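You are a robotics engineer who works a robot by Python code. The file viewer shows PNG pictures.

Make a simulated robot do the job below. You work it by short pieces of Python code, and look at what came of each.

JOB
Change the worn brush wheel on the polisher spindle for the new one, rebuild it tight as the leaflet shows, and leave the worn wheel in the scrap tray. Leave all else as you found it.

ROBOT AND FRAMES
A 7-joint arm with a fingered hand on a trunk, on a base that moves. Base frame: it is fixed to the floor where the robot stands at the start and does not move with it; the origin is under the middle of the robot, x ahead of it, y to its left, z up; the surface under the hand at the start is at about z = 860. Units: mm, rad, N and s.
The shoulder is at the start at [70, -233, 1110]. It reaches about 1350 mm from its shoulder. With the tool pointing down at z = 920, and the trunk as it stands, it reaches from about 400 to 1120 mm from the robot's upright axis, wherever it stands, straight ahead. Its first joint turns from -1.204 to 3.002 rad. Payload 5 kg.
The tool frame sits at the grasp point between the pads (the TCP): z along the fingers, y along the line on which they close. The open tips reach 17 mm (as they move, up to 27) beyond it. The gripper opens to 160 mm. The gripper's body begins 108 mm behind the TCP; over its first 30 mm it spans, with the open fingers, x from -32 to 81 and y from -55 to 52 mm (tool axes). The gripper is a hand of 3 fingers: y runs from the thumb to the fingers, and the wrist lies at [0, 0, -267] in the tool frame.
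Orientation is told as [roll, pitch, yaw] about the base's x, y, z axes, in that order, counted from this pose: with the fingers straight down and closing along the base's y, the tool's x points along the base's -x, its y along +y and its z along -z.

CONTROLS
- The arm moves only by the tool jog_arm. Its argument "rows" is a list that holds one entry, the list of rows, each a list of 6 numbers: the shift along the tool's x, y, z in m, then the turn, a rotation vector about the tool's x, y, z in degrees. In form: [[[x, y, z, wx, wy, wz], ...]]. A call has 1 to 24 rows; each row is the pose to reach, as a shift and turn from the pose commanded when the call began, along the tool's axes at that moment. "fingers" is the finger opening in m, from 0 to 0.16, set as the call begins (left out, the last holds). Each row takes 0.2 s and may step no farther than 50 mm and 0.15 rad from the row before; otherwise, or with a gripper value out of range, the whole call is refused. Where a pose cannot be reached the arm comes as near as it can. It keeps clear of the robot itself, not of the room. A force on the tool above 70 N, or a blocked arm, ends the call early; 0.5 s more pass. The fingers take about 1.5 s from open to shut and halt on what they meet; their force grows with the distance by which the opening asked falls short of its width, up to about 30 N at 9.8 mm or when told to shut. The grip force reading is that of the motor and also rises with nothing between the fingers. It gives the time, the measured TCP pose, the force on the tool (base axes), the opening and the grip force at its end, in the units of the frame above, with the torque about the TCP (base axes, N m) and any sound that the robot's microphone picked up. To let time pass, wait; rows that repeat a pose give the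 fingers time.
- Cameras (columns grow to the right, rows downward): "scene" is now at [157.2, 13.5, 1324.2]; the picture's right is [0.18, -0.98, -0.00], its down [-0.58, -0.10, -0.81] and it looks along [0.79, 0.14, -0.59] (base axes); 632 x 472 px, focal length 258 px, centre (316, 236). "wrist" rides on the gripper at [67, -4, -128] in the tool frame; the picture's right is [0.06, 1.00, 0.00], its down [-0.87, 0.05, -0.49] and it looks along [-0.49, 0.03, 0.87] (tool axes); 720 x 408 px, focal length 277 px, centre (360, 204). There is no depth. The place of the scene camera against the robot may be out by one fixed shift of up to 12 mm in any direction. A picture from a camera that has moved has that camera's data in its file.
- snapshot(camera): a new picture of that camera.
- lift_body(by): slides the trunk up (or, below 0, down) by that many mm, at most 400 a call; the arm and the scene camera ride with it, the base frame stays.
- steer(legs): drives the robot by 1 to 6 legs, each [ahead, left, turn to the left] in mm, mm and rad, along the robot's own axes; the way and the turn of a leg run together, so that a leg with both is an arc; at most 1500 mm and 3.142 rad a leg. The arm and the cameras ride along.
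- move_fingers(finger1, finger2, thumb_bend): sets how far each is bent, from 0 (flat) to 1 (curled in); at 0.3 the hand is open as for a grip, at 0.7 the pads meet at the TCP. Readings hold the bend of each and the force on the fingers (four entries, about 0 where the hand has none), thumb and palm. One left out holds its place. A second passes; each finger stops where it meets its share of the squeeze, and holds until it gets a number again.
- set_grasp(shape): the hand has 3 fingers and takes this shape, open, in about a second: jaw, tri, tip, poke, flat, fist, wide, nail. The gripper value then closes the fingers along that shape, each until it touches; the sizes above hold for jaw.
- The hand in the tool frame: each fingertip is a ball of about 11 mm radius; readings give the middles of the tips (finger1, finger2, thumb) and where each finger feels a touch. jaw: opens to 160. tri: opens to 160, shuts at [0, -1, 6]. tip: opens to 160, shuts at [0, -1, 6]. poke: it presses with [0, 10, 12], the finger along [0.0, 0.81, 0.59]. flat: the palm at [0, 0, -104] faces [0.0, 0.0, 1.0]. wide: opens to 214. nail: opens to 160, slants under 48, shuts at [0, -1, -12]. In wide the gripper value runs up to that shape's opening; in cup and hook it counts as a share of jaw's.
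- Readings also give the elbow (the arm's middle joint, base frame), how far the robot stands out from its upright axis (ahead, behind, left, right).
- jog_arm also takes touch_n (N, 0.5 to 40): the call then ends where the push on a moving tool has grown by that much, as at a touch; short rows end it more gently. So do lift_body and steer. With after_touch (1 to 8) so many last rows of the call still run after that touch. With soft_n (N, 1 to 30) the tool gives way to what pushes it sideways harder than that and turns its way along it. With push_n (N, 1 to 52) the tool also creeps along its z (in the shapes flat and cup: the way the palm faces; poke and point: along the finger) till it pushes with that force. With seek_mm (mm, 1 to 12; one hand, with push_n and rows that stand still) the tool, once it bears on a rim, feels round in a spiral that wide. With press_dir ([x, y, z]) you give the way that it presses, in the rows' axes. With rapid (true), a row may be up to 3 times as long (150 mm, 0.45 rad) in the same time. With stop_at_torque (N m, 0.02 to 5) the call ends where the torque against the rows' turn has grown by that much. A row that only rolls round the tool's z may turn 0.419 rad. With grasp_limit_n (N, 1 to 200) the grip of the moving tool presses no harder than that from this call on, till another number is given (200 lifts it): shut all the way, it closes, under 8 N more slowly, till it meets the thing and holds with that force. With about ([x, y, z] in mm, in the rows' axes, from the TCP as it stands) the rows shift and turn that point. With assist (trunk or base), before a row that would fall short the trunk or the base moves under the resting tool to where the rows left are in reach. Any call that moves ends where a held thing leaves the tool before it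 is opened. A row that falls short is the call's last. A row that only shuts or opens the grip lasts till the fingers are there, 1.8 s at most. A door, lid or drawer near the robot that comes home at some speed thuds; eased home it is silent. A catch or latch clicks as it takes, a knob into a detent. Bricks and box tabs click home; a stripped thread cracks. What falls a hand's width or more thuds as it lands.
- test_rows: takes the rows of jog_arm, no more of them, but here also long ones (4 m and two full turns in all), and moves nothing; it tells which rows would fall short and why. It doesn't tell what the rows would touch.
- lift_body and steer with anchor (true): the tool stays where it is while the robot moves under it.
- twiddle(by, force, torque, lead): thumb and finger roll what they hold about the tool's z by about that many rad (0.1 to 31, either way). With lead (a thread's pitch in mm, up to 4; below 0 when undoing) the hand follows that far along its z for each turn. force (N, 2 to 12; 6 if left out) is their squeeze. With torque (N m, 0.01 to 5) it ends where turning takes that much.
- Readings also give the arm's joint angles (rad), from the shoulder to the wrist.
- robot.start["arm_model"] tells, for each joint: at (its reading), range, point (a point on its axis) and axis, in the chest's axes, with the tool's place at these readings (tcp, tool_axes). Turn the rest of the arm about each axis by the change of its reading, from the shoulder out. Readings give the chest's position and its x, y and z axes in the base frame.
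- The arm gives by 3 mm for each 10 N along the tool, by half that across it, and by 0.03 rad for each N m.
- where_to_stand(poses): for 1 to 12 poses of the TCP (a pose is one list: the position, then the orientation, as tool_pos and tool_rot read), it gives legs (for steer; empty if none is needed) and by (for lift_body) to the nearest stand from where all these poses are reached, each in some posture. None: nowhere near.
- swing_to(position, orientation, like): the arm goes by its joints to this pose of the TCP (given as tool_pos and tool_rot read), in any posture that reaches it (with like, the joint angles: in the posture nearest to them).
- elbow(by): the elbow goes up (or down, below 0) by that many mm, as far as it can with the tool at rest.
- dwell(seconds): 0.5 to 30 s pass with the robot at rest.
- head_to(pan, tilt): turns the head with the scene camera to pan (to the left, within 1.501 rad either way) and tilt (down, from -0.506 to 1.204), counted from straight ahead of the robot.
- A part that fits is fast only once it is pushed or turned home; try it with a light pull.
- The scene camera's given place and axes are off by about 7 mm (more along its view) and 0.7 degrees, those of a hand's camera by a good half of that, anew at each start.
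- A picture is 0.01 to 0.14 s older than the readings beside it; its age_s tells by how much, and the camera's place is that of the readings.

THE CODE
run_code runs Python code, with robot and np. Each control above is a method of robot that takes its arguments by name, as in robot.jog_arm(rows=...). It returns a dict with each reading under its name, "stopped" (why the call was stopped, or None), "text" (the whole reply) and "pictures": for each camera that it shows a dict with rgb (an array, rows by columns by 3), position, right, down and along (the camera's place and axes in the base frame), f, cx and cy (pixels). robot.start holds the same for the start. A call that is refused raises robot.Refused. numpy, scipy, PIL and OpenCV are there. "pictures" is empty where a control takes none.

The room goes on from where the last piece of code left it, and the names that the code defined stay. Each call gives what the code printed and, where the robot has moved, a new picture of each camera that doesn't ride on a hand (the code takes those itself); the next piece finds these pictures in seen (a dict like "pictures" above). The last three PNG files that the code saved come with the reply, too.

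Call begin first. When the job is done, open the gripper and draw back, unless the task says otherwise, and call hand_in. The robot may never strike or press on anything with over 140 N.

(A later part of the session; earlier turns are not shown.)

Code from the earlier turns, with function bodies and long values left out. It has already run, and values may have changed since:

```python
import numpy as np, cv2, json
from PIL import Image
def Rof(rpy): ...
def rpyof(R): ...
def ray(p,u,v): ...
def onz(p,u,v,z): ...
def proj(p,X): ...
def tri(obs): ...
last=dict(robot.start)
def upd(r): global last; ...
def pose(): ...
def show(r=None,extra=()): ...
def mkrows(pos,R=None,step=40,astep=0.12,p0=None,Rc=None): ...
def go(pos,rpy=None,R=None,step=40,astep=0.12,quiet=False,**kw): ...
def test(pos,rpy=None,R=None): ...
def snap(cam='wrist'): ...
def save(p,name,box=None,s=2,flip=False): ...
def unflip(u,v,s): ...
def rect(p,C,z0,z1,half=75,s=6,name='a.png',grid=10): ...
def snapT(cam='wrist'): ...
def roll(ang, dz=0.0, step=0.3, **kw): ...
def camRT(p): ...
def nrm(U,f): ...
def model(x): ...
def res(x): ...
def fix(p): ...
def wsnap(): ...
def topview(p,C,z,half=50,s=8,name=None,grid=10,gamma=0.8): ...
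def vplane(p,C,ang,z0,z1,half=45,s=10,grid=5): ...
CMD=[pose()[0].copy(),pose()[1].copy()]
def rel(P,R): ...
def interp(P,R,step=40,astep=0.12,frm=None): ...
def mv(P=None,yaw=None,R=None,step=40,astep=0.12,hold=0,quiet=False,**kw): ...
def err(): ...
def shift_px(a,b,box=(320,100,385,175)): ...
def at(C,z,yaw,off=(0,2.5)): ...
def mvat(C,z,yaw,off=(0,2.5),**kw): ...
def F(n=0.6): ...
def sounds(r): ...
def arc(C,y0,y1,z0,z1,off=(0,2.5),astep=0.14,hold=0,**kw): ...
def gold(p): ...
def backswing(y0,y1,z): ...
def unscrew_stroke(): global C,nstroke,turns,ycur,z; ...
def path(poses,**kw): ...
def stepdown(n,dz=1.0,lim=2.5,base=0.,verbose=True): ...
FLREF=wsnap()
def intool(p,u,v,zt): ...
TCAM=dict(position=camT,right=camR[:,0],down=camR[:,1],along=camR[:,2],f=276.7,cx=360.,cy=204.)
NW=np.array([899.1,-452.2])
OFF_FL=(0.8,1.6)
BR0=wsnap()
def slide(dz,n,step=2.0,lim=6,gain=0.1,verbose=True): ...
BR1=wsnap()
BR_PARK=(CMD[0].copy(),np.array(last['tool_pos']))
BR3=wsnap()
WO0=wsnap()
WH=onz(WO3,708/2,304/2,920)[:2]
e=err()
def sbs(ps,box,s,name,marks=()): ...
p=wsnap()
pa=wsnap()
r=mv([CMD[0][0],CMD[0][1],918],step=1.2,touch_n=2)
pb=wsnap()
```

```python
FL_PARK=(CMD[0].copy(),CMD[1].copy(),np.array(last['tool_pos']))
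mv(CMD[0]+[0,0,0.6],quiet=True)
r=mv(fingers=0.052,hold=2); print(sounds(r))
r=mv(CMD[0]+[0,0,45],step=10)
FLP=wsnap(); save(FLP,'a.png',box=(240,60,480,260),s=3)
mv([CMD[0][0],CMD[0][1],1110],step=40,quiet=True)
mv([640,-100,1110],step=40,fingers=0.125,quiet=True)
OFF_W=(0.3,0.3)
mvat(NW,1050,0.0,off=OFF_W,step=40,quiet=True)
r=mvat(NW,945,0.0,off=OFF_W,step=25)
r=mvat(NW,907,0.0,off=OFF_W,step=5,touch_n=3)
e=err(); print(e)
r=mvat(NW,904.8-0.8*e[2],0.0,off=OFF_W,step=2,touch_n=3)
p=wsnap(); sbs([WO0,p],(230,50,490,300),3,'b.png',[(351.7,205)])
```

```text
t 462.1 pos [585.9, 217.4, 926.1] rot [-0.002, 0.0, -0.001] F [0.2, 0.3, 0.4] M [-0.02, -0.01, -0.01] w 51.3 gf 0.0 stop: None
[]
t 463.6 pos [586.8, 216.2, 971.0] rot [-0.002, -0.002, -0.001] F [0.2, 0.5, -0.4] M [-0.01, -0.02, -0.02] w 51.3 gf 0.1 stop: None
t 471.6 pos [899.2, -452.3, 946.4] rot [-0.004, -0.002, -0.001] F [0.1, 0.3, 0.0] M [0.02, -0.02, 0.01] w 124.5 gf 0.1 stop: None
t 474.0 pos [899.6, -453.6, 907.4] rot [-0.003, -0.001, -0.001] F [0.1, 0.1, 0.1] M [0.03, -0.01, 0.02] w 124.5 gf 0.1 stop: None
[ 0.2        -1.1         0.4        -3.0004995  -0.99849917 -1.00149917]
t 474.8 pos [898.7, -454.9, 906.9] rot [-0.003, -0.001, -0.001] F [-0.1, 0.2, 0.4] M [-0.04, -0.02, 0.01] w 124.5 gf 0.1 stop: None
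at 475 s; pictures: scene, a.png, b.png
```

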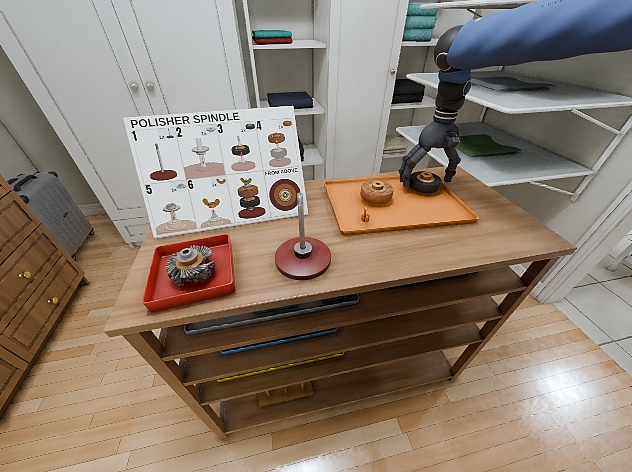

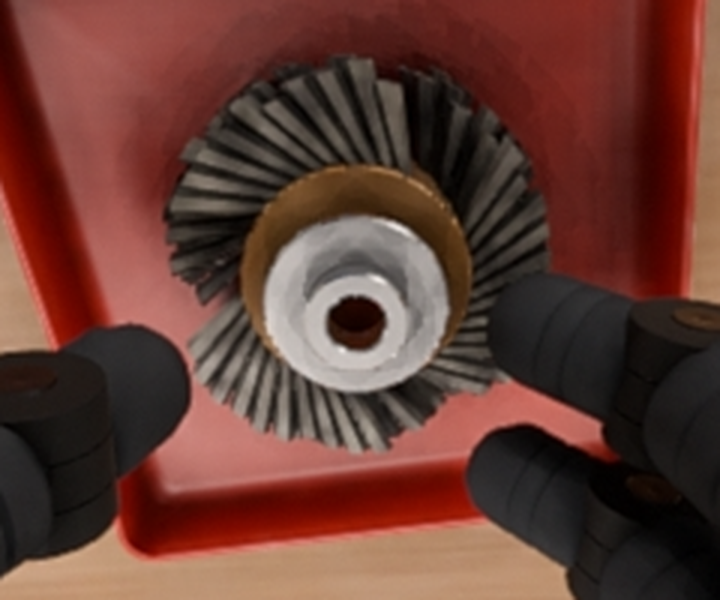

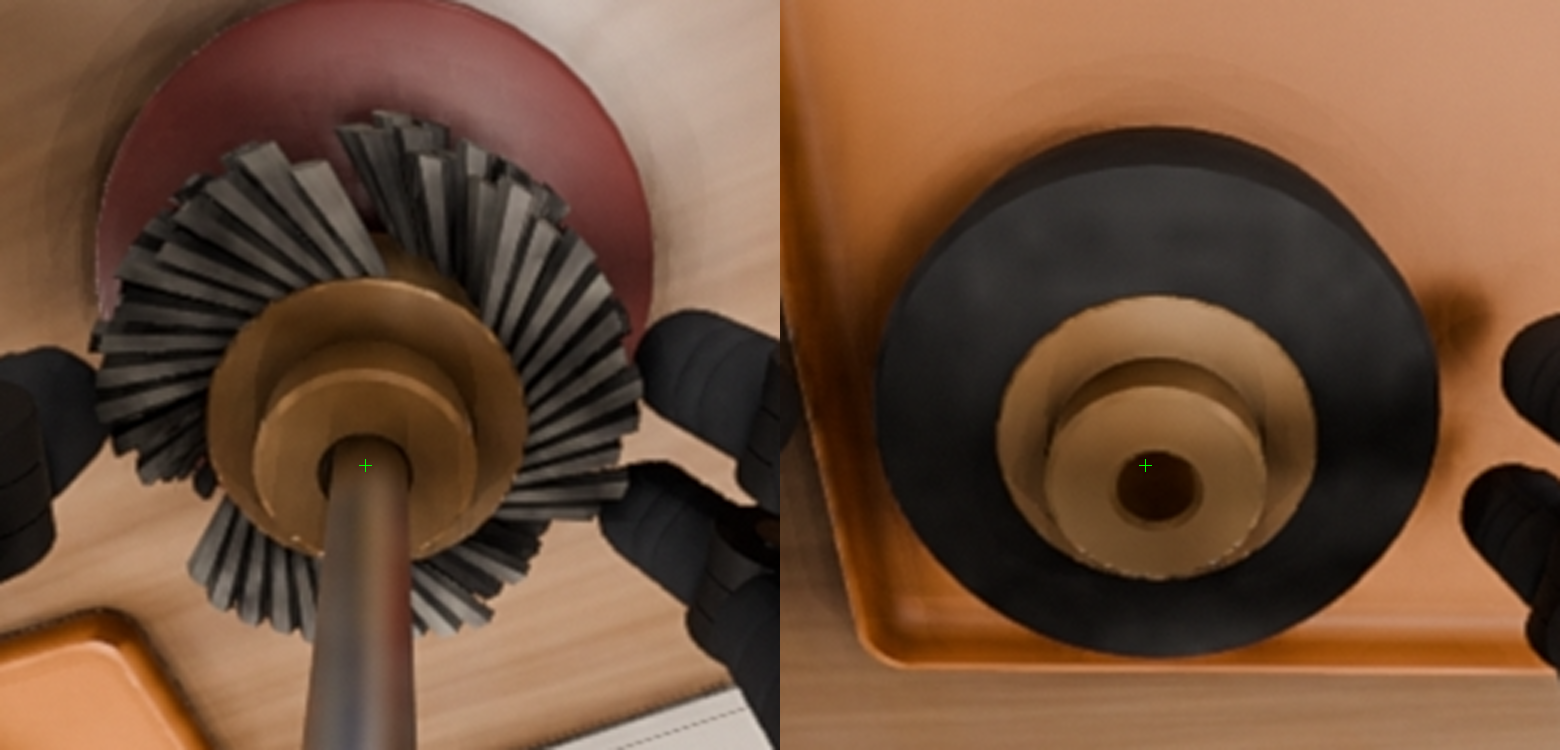

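```python
r=mv(CMD[0]+[2.2,1.6,-1.0],step=2)
pa=wsnap()
r=mv(fingers=0.0,grasp_limit_n=15,hold=3)
print(r.get('touch'),r['finger forces'],r['fingertips'],r.get('mean force'))
pb=wsnap(); NW_TCP0=np.array(last['tool_pos'])
r=mv(CMD[0]+[0,0,10],step=2,hold=2)
print(r.get('touch'),r['finger forces'],r['fingertips'],r.get('mean force'))
pc=wsnap(); sbs([pa,pb,pc],(290,130,420,260),4,'a.png',[(351.7,207)])
```

```text
t 475.5 pos [901.2, -452.0, 906.7] rot [-0.003, -0.001, -0.001] F [0.1, 0.4, 0.0] M [0.0, -0.01, 0.04] w 124.5 gf 0.0 stop: None
t 477.9 pos [900.3, -451.3, 905.5] rot [-0.003, -0.001, -0.001] F [-0.9, -0.7, -0.3] M [-0.01, 0.01, 0.01] w 89.2 gf 14.9 stop: None
[[13.1, 45.6, 6.7], [-14.0, 45.4, 5.7], [-2.5, -50.3, 4.8]] [7.3, 7.0, 0.0, 0.0, 14.1, 0.0] [[14.6, 54.3, 5.8], [-15.0, 54.1, 5.6], [-0.3, -58.7, 5.2]] [0.16, -0.1, 0.02]
t 479.7 pos [901.4, -451.7, 914.5] rot [-0.003, -0.001, -0.001] F [0.3, 1.0, -1.8] M [-0.02, 0.03, 0.0] w 89.2 gf 15.0 stop: None
[[13.4, 46.3, 6.1], [-13.7, 46.6, 5.8], [-2.7, -49.7, 4.8]] [7.2, 7.2, 0.0, 0.0, 14.2, 0.0] [[14.6, 54.3, 5.8], [-15.0, 54.1, 5.6], [-0.3, -58.7, 5.2]] [-0.07, -0.03, -0.98]
at 480 s; pictures: scene, a.png
```

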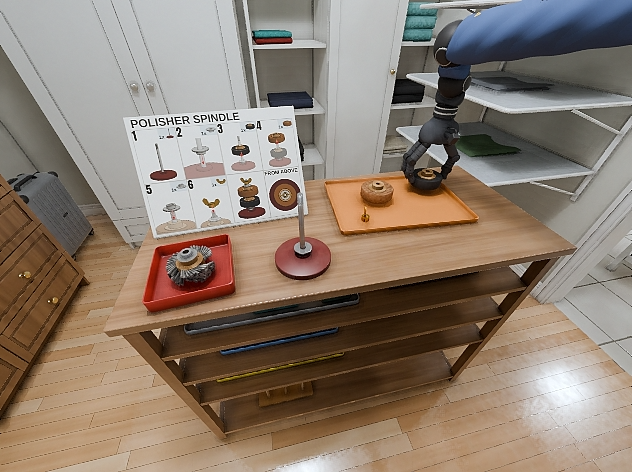

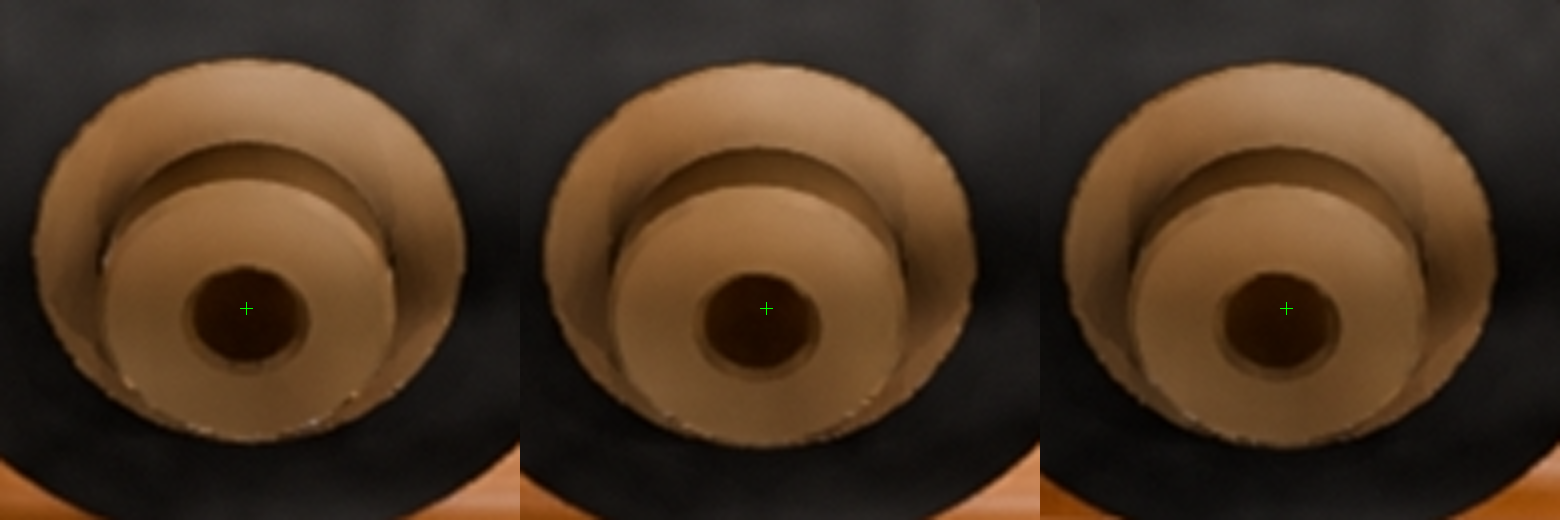

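```python
o_w=onz(TCAM,350.7,206.7,-13.3); o_b=onz(TCAM,350.7,221.7,-23.7); o_n=onz(TCAM,350.0,211.3,-14)
print(o_w,o_b,o_n)
print('spindle by worn',np.array([611.7,-29.7,0])+Rof([0,0,-.35])@o_w,'by brown',np.array([611.2,-29.3,0])+Rof([0,0,0])@o_b)
SP2=np.array([611.2,-29.8])
OFF_N=tuple(o_n[:2])
mv([CMD[0][0],CMD[0][1],1115],step=20,quiet=True)
r=mvat(SP2,1115,0.0,off=OFF_N,step=25); e1=err()
r=mvat(SP2,1100,0.0,off=OFF_N,step=5); e2=err()
r=mvat(SP2,1090,0.0,off=OFF_N,step=3,touch_n=2); e3=err()
print(e1.round(1),e2.round(1),e3.round(1))
Sx=snap('scene'); save(Sx,'a.png',box=(250,120,360,240),s=8)
```

```text
[  2.4503804   -0.93209495 -13.3       ] [  0.71527653  -0.58582632 -23.7       ] [  0.27662223  -1.15590198 -14.        ]
spindle by worn [609.07856621 -29.7353545   13.3       ] by brown [610.48472347 -29.88582632  23.7       ]
t 487.7 pos [610.3, -28.5, 1115.0] rot [-0.003, -0.001, -0.001] F [0.3, 0.1, -1.6] M [-0.01, 0.0, 0.03] w 89.0 gf 14.8 stop: None
t 488.8 pos [610.7, -28.6, 1100.1] rot [-0.003, -0.002, -0.001] F [-0.3, -0.1, -1.3] M [-0.03, -0.02, 0.0] w 89.0 gf 15.2 stop: None
t 490.0 pos [611.1, -28.7, 1089.7] rot [-0.003, -0.001, -0.001] F [1.3, -0.2, -1.1] M [0.03, -0.02, 0.01] w 89.0 gf 15.2 stop: None
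[-1.2  0.1  0.  -3.  -1.  -1. ] [-0.8  0.   0.1 -3.  -2.  -1. ] [-0.4 -0.1 -0.3 -3.  -1.  -1. ]
at 490 s; pictures: scene, a.png
```

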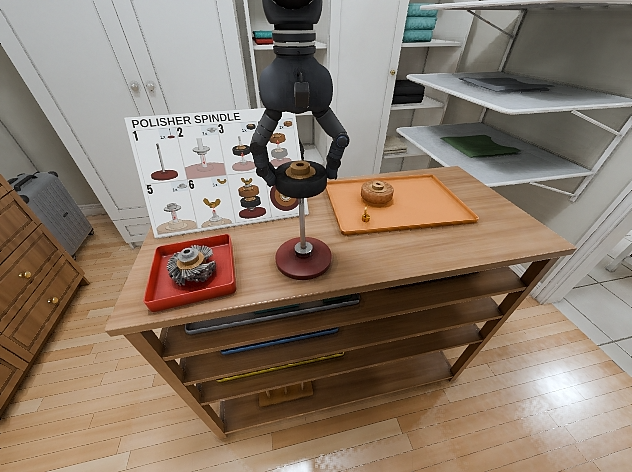

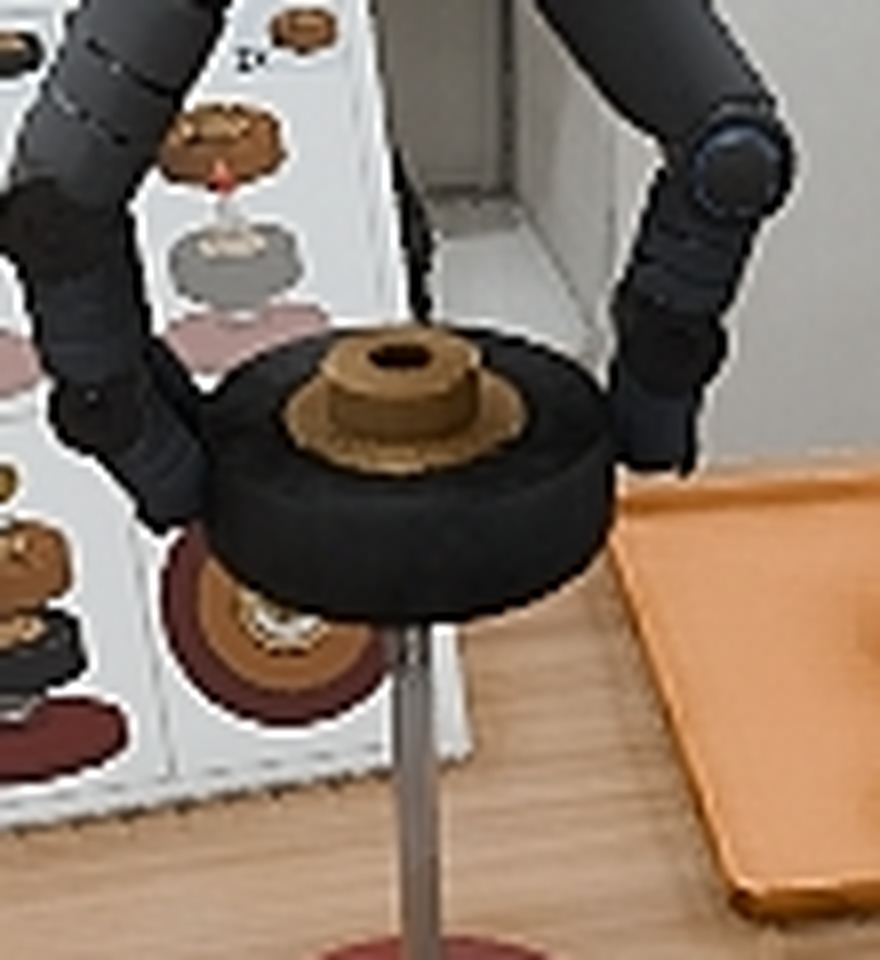

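```python
r=mv(CMD[0]+[-0.4,0,0],quiet=True)
r=mv([CMD[0][0],CMD[0][1],1072],step=0.9,touch_n=3,hold=2)
print(r.get('mean force'),r['touch'])
```

```text
t 495.1 pos [611.0, -27.7, 1072.8] rot [-0.003, -0.001, -0.001] F [0.1, -0.5, -1.0] M [0.0, 0.04, 0.01] w 89.0 gf 15.2 stop: None
[0.0, -0.15, -1.61] [[12.5, 46.1, 5.8], [-14.2, 46.1, 6.6], [-1.3, -50.5, 5.4]]
at 495 s; pictures: scene
```

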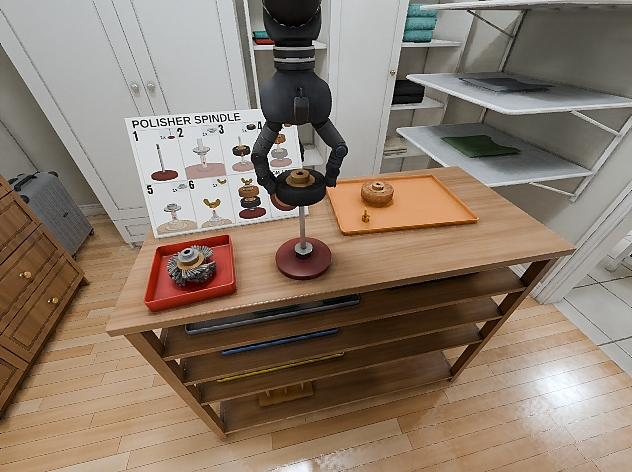

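```python
r=slide(-122,7,step=3,lim=4)
pa=wsnap()
if not r['stopped']:
    r=mv([CMD[0][0],CMD[0][1],934],step=0.8,touch_n=2.5)
    stepdown(4,0.6,0.8)
print(last['finger forces'],last['touch'])
pb=wsnap(); sbs([WO0,pb],(230,50,490,300),3,'a.png',[(351.7,207)])
```

```text
1054.6 [610.4, -28.2, 1055.6] [-0.62  0.41 -0.82] [0.04, 0.04, 0.0] 89.0 []
1037.1 [609.7, -28.2, 1039.2] [-0.02  0.11 -1.2 ] [0.02, 0.01, 0.0] 89.0 []
1019.7 [612.5, -27.6, 1019.8] [-1.51  0.37 -1.14] [0.02, 0.01, -0.01] 89.0 []
1002.3 [611.4, -28.6, 1002.7] [-1.31  0.93 -0.52] [0.0, -0.01, 0.03] 89.0 []
984.9 [611.2, -27.8, 985.9] [ 0.52  0.45 -1.48] [-0.02, -0.02, -0.02] 89.0 []
967.4 [611.8, -28.2, 968.5] [ 0.04  0.06 -0.73] [-0.02, -0.03, 0.02] 89.0 []
950.0 [610.2, -27.6, 950.2] [ 0.14  0.37 -1.34] [-0.03, 0.0, -0.01] 88.9 []
t 512.3 pos [611.4, -27.6, 940.2] rot [-0.003, -0.001, -0.001] F [-1.3, 0.4, -0.2] M [0.02, -0.01, -0.01] w 88.9 gf 15.0 stop: stopped in row 17: the force on the tool changed by as much as was asked; the commanded pose now lies on the row's line, as far along as the tool got
939.6 [611.4, -27.5, 940.1] [-0.52, 0.32, 0.02] [0.03, 0.0, -0.03]
939.0 [611.4, -27.4, 939.9] [-0.67, -0.5, 2.93] [0.01, 0.0, -0.03]
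[7.8, 8.1, 0.0, 0.0, 15.0, 0.0] [[13.2, 46.0, 5.4], [-14.0, 45.7, 6.0], [-2.2, -50.4, 5.4]]
at 514 s; pictures: scene, a.png
```

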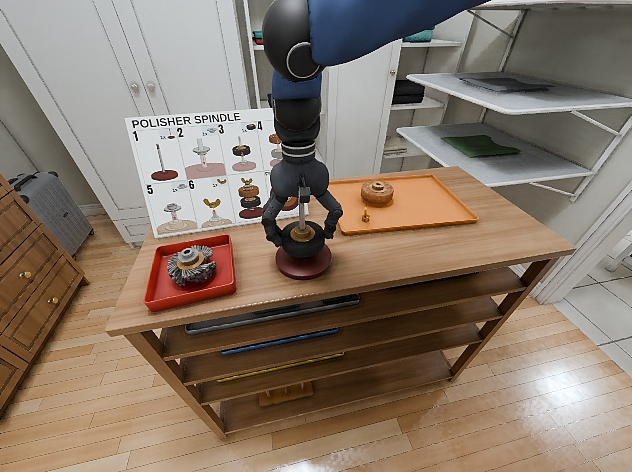

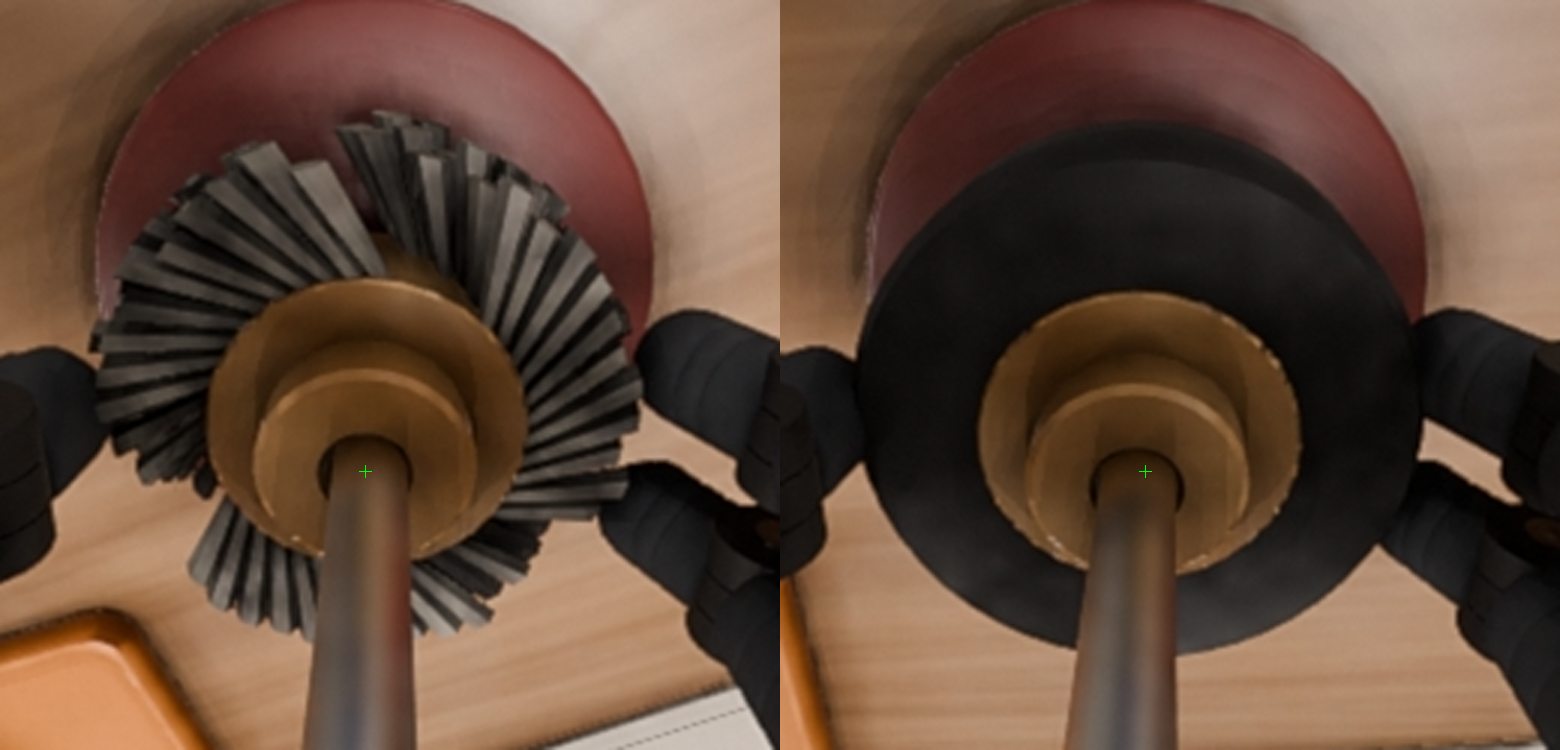

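```python
NEW_INS=(CMD[0].copy(),np.array(last['tool_pos']))
mv(CMD[0]+[0,0,1.0],quiet=True)
r=mv(fingers=0.125,hold=2); print(sounds(r))
r=mv([CMD[0][0],CMD[0][1],1100],step=20)
NWP=wsnap()
BC=onz(BR3,230+(1155-780)/3,50+316/3,919.5)[:2]; print(BC,BR_PARK)
mvat(BC,1100,0.0,off=(0.3,-0.5),step=40,quiet=True)
r=mvat(BC,935,0.0,off=(0.3,-0.5),step=25)
r=mvat(BC,895,0.0,off=(0.3,-0.5),step=5,touch_n=3)
p=wsnap(); sbs([BR1,p],(230,70,490,300),3,'a.png',[(350.7,221.7)])
```

```text
t 516.0 pos [611.6, -27.3, 939.8] rot [-0.003, -0.001, -0.001] F [1.1, 0.3, -0.6] M [0.01, 0.0, 0.03] w 123.2 gf 0.1 stop: None
[]
t 518.1 pos [609.2, -27.6, 1099.8] rot [-0.003, -0.002, -0.001] F [0.5, -0.9, 0.2] M [0.0, -0.01, -0.02] w 123.2 gf 0.1 stop: None
[ 854.07978412 -276.87788604] (array([ 855.  , -275.5 ,  894.78]), array([ 855.7, -277.1,  895.3]))
t 522.3 pos [855.7, -275.1, 936.7] rot [-0.005, 0.001, -0.001] F [1.1, 0.0, 0.3] M [-0.03, 0.01, 0.01] w 123.3 gf 0.0 stop: None
t 524.6 pos [853.0, -276.3, 895.1] rot [-0.004, 0.001, -0.001] F [-0.5, 0.2, -0.6] M [0.03, 0.02, 0.01] w 123.3 gf 0.1 stop: None
at 525 s; pictures: scene, a.png
```

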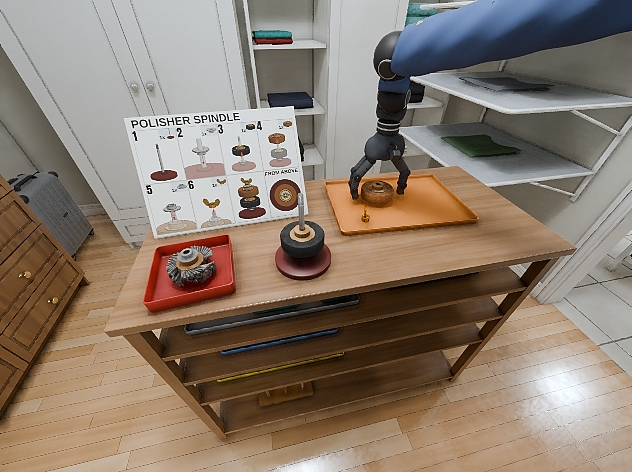

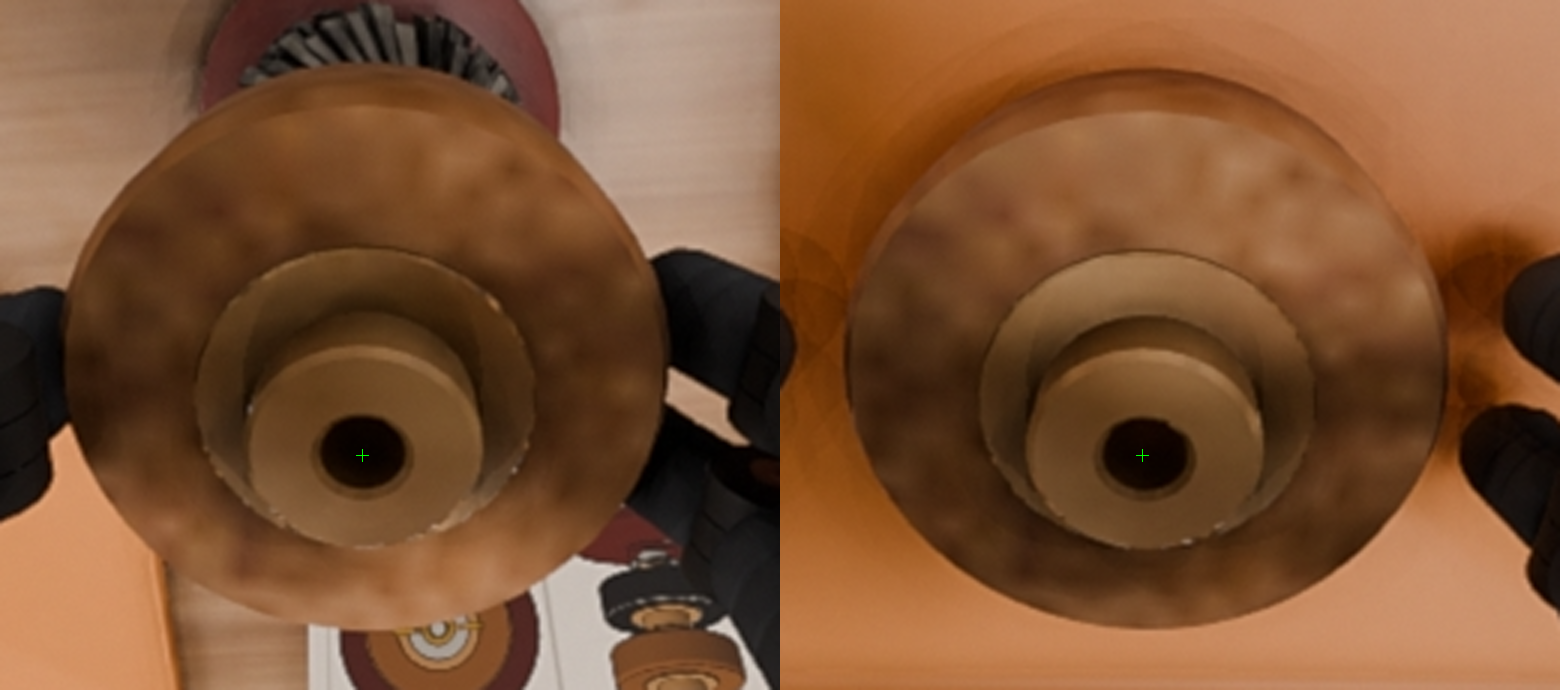

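```python
r=mv(fingers=0.0,grasp_limit_n=15,hold=3)
r=mv(CMD[0]+[0,0,10],step=2,hold=2)
print(r.get('touch'),r['finger forces'],r.get('mean force'))
mv([CMD[0][0],CMD[0][1],1105],step=20,quiet=True)
r=mv([611.3,-29.0,1105],step=25); e1=err()
r=mv([611.3,-29.0,1082],step=4,touch_n=2.5); e2=err()
print(e1.round(1),e2.round(1),NEW_INS)
p=wsnap(); sbs([BR1,p],(230,70,490,300),3,'a.png',[(350.7,221.7)])
```

```text
t 527.5 pos [853.4, -277.8, 896.3] rot [-0.004, 0.001, -0.001] F [1.4, 0.0, 0.2] M [0.0, 0.01, 0.01] w 88.8 gf 15.2 stop: None
t 529.0 pos [854.0, -276.3, 905.2] rot [-0.004, 0.001, -0.001] F [0.6, -0.1, -1.8] M [-0.03, -0.01, 0.04] w 88.8 gf 15.2 stop: None
[[14.2, 46.1, 6.6], [-12.7, 44.9, 6.1], [1.1, -51.8, 4.6]] [8.1, 6.9, 0.0, 0.0, 15.1, 0.0] [-0.25, -0.07, -0.88]
t 534.7 pos [610.0, -29.5, 1107.4] rot [-0.005, -0.004, -0.004] F [0.6, -0.2, -0.5] M [0.0, -0.01, 0.0] w 88.8 gf 14.9 stop: None
t 536.2 pos [611.6, -28.7, 1082.0] rot [-0.002, -0.001, -0.004] F [-0.7, -0.7, -0.9] M [-0.05, -0.01, 0.0] w 88.8 gf 15.0 stop: None
[-1.3 -0.5  2.4 -5.  -4.  -4. ] [ 0.3  0.3  0.  -2.  -1.  -4. ] (array([610.79462223, -28.51409802, 939.00952381]), array([611.4, -27.4, 939.9]))
at 536 s; pictures: scene, a.png
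```

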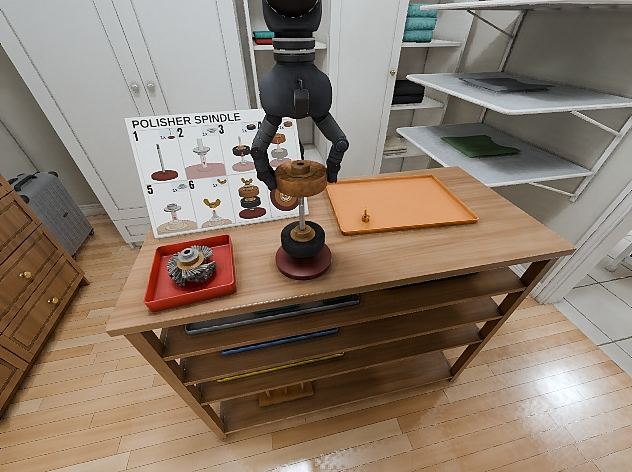

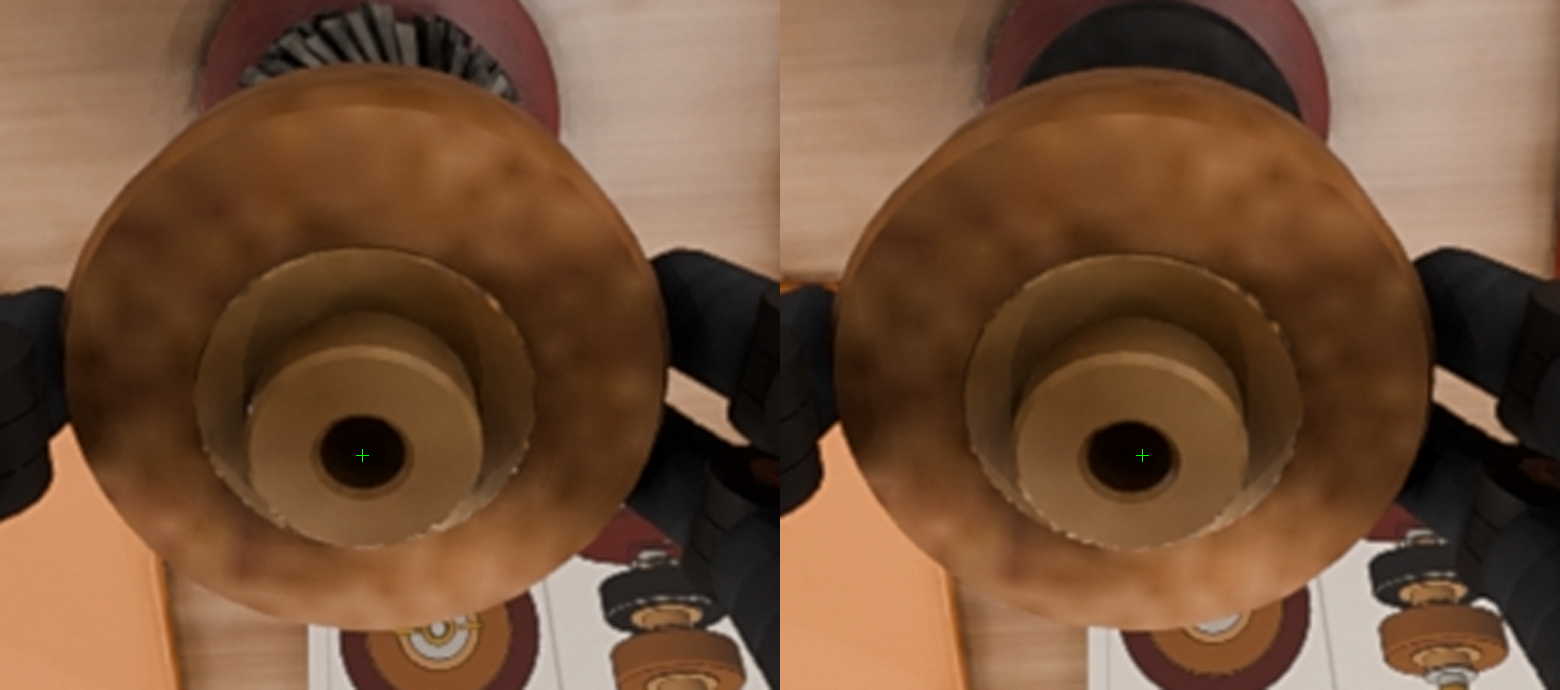

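```python
r=mv(CMD[0]+[-0.4,1.5,0])
r=mv([CMD[0][0],CMD[0][1],1062],step=0.9,touch_n=3,hold=2)
print(r.get('mean force'),r['touch'])
if not r['stopped']:
    r=slide(-66,4,step=3,lim=4)
    if not r['stopped']:
        r=mv([CMD[0][0],CMD[0][1],980],step=0.8,touch_n=2.5)
        stepdown(4,0.6,0.8)
pb=wsnap(); sbs([BR0,pb],(230,70,490,300),3,'a.png',[(350.7,221.7)])
```

```text
t 536.7 pos [610.8, -26.1, 1084.2] rot [0.0, -0.001, -0.002] F [-0.3, 0.6, -0.9] M [-0.01, 0.01, 0.02] w 88.8 gf 14.9 stop: None
t 542.1 pos [610.7, -27.6, 1063.6] rot [0.0, -0.001, -0.002] F [0.5, -0.3, -1.4] M [0.02, 0.01, 0.0] w 88.8 gf 14.9 stop: None
[-0.11, 0.15, -0.73] [[13.9, 45.1, 5.5], [-12.7, 45.1, 6.4], [0.5, -50.7, 5.6]]
1045.5 [611.2, -28.0, 1045.6] [-0.44  0.26 -0.89] [-0.05, -0.02, -0.02] 88.8 []
1029.0 [610.6, -27.3, 1028.7] [-1.44  1.55 -0.15] [0.04, 0.05, -0.01] 88.8 []
1012.5 [609.1, -28.8, 1012.8] [ 0.65 -0.18 -1.21] [-0.01, 0.01, 0.04] 88.8 []
996.0 [611.7, -27.2, 996.1] [ 0.26  0.22 -1.32] [0.0, -0.03, -0.03] 88.8 []
t 553.5 pos [609.7, -26.9, 987.5] rot [0.0, -0.003, -0.002] F [-1.0, 0.6, -0.4] M [0.0, -0.03, -0.05] w 88.7 gf 15.5 stop: stopped in row 13: the force on the tool changed by as much as was asked; the commanded pose now lies on the row's line, as far along as the tool got
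986.9 [609.7, -26.9, 987.4] [-0.12, 0.26, -0.63] [0.04, -0.02, 0.03]
986.3 [609.7, -26.9, 987.3] [-0.3, 0.07, 2.69] [0.02, 0.02, 0.01]
at 555 s; pictures: scene, a.png
```

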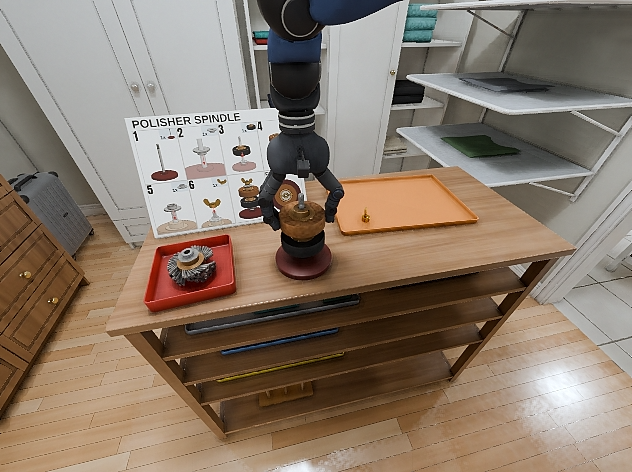

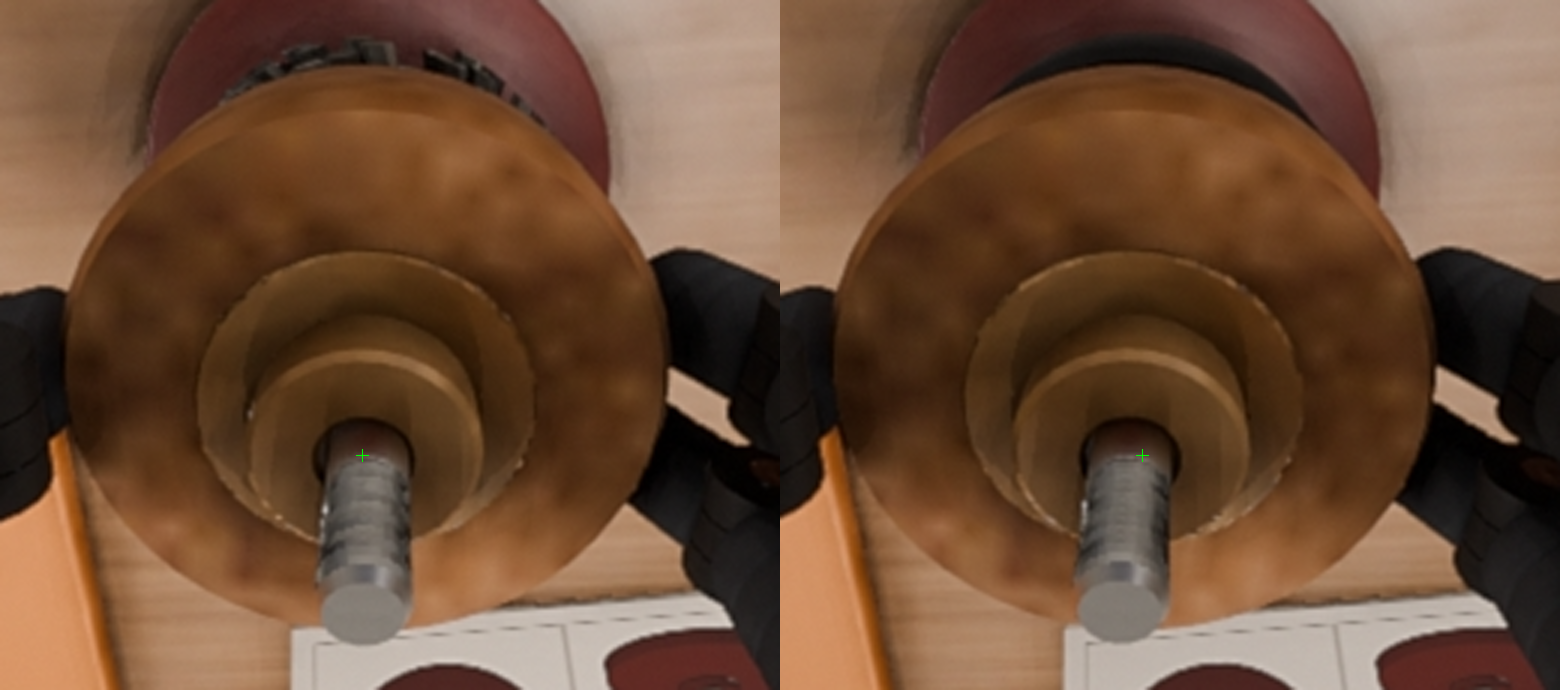

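```python
mv(CMD[0]+[0,0,1.0],quiet=True)
r=mv(fingers=0.125,hold=2); print(sounds(r))
r=mv([CMD[0][0],CMD[0][1],1105],step=20)
P=FL_PARK[0]; print(FL_PARK)
mv([P[0],P[1],1105],step=40,fingers=0.056,quiet=True)
r=mv([P[0],P[1],955],step=25)
r=mv([P[0],P[1],926],step=4,touch_n=2.5)
p=wsnap(); sbs([FLREF,p],(290,120,430,260),5.5,'a.png',[(356,202)])
```

```text
t 557.2 pos [609.9, -26.8, 987.1] rot [0.0, -0.001, -0.002] F [0.2, -1.1, 0.1] M [0.02, -0.03, -0.02] w 123.2 gf 0.0 stop: None
[]
t 558.9 pos [611.5, -26.8, 1104.4] rot [0.0, -0.003, -0.002] F [0.5, -0.6, 0.3] M [0.0, -0.02, 0.02] w 123.2 gf 0.0 stop: None
(array([585.90100611, 216.63302794, 925.6173913 ]), array([[-1.00000000e+00,  8.44707977e-19, -1.02996790e-21],
       [-8.44707977e-19,  1.00000000e+00,  1.48151908e-19],
       [-1.02996790e-21, -1.48151908e-19, -1.00000000e+00]]), array([586.8, 216.8, 926.2]))
t 562.4 pos [586.8, 217.6, 953.8] rot [-0.004, 0.001, -0.001] F [-0.4, 0.9, 0.8] M [0.01, -0.02, 0.01] w 56.1 gf 0.0 stop: None
t 564.4 pos [585.9, 216.8, 926.2] rot [-0.004, 0.001, -0.001] F [0.2, -0.1, 0.4] M [0.01, -0.03, -0.01] w 56.1 gf 0.0 stop: None
at 564 s; pictures: scene, a.png
```

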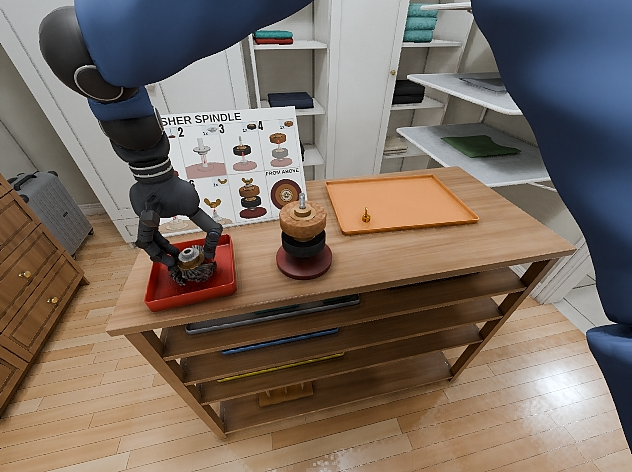

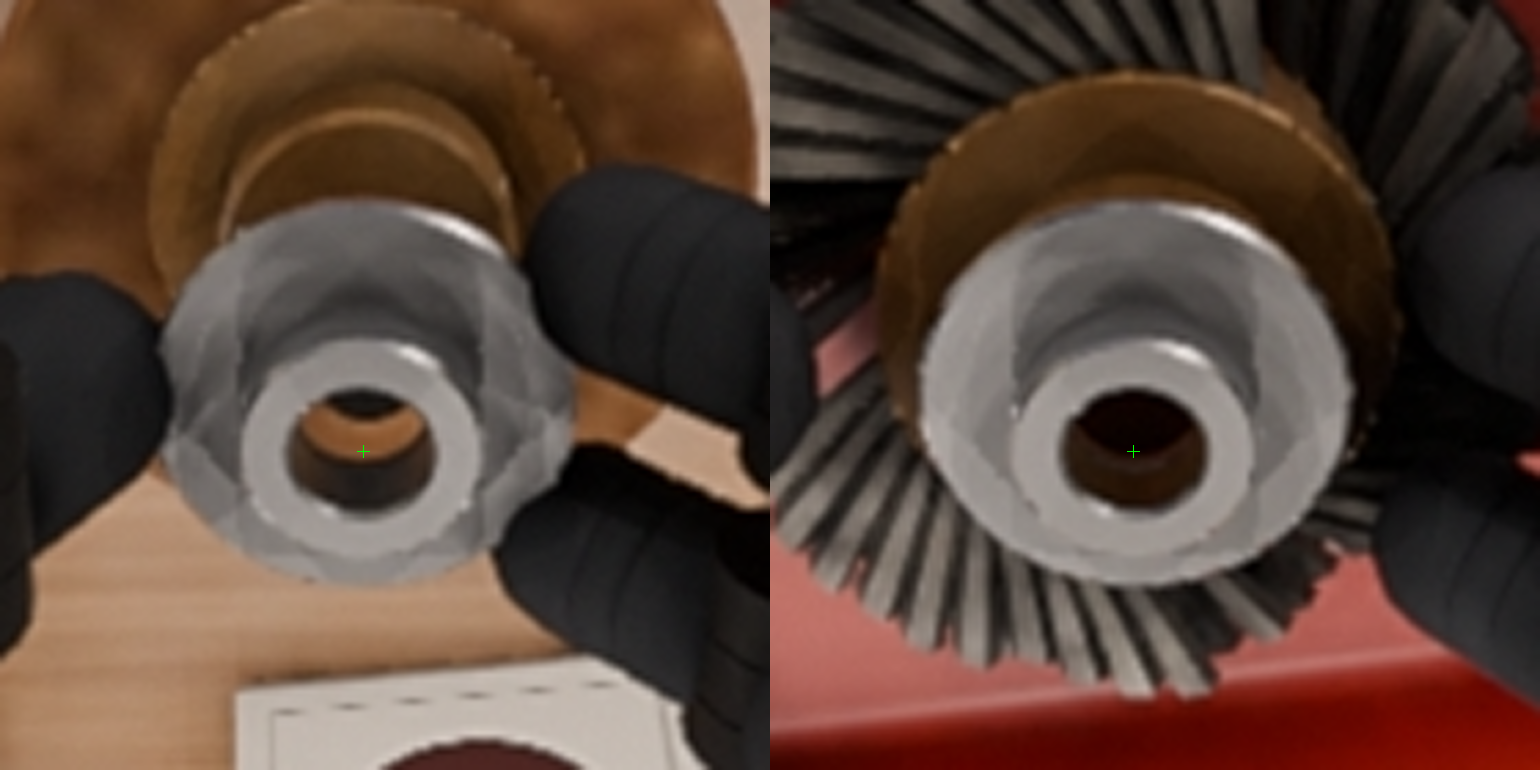

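```python
r=mv(fingers=0.0,grasp_limit_n=8,hold=3)
r=mv(CMD[0]+[0,0,5],step=1.5,hold=2,grasp_limit_n=10)
print(r.get('touch'),r['finger forces'],r.get('mean force'))
assert r['finger forces'][4]>5 and 30<r['grip_width']<37
mv([CMD[0][0],CMD[0][1],1090],step=20,quiet=True)
r=mv([611.2,-31.2,1090],step=25)
r=mv([611.2,-31.2,1053],step=5,touch_n=2.5)
print(FLREF['tp'])
p=wsnap(); sbs([FLREF,p],(290,100,430,260),5.5,'a.png',[(356,202)])
```

```text
t 566.4 pos [586.0, 216.8, 926.2] rot [-0.002, 0.001, -0.001] F [0.1, 0.2, -0.1] M [0.01, 0.0, 0.0] w 32.4 gf 8.2 stop: None
t 567.7 pos [587.0, 218.0, 931.3] rot [-0.002, 0.001, -0.001] F [0.1, -0.3, -0.4] M [-0.03, 0.02, -0.01] w 33.0 gf 10.0 stop: None
[[11.3, 19.9, 4.3], [-11.7, 19.3, 6.4], [-0.5, -16.9, 4.9]] [5.0, 4.4, 0.1, 0.0, 8.9, 0.0] [-0.2, -0.03, -0.31]
t 572.2 pos [611.0, -30.7, 1089.2] rot [0.0, 0.0, -0.001] F [0.2, -0.4, -0.3] M [-0.02, 0.02, 0.02] w 33.0 gf 10.0 stop: None
t 574.2 pos [611.7, -31.0, 1051.4] rot [-0.003, -0.001, -0.002] F [0.2, 0.6, -0.1] M [0.02, -0.01, 0.01] w 33.0 gf 9.9 stop: None
[ 611.4  -31.3 1053.2]
at 574 s; pictures: scene, a.png
```

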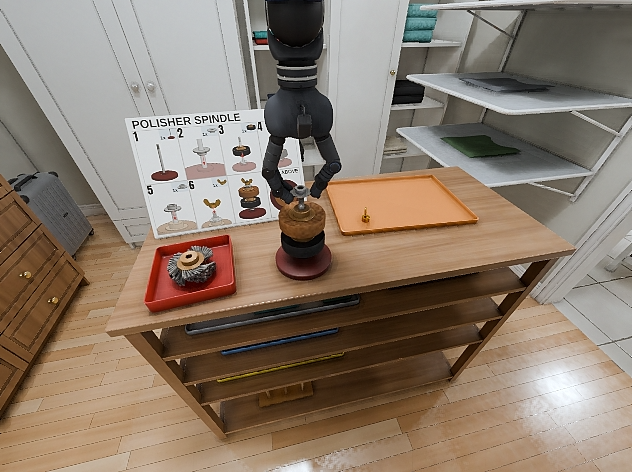

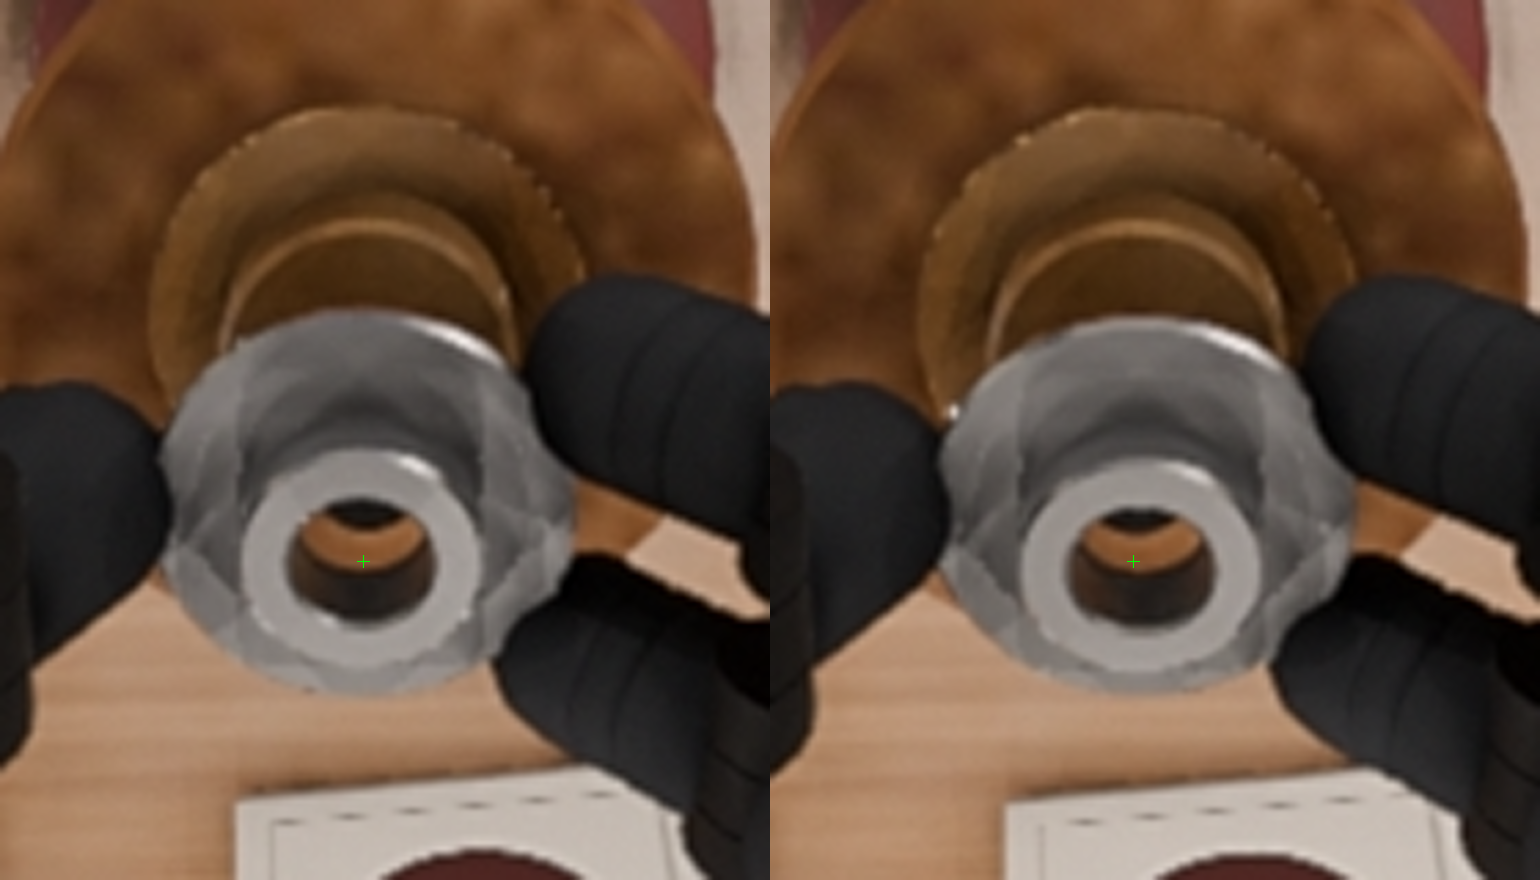

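```python
mv(CMD[0]+[0,-0.5,0],quiet=True)
r=mv([CMD[0][0],CMD[0][1],1036],step=0.8,touch_n=2.5,hold=2)
print(r.get('mean force'),r['touch'])
pa=wsnap()
if not r['stopped']:
    r=mv([CMD[0][0],CMD[0][1],1022],step=1.5,touch_n=2.5,hold=2); print(r.get('mean force'))
    if not r['stopped']:
        r=mv([CMD[0][0],CMD[0][1],1012],step=0.7,touch_n=2)
        stepdown(3,0.6,0.5)
pb=wsnap(); sbs([pa,pb],(290,100,430,260),5.5,'a.png',[(356,202)])
```

```text
t 579.6 pos [611.6, -31.3, 1035.5] rot [-0.002, -0.001, 0.0] F [-0.7, -0.5, -0.5] M [0.0, 0.01, 0.01] w 31.8 gf 10.2 stop: None
[-0.06, -0.09, -0.49] [[10.8, 20.1, 4.1], [-10.6, 20.5, 5.7], [0.5, -17.5, 5.3]]
t 582.2 pos [610.1, -31.7, 1021.8] rot [-0.002, -0.001, 0.0] F [0.0, 0.0, 0.2] M [0.01, 0.01, 0.0] w 31.8 gf 10.0 stop: None
[-0.02, -0.08, -0.59]
t 584.4 pos [611.2, -31.1, 1017.0] rot [-0.003, -0.001, 0.0] F [-0.1, 0.3, 0.6] M [0.0, 0.03, -0.01] w 30.9 gf 10.1 stop: stopped in row 8: the force on the tool changed by as much as was asked; the commanded pose now lies on the row's line, as far along as the tool got
1016.4 [611.2, -31.1, 1017.0] [-0.47, -0.03, 0.66] [0.04, 0.01, -0.07]
at 585 s; pictures: scene, a.png
```

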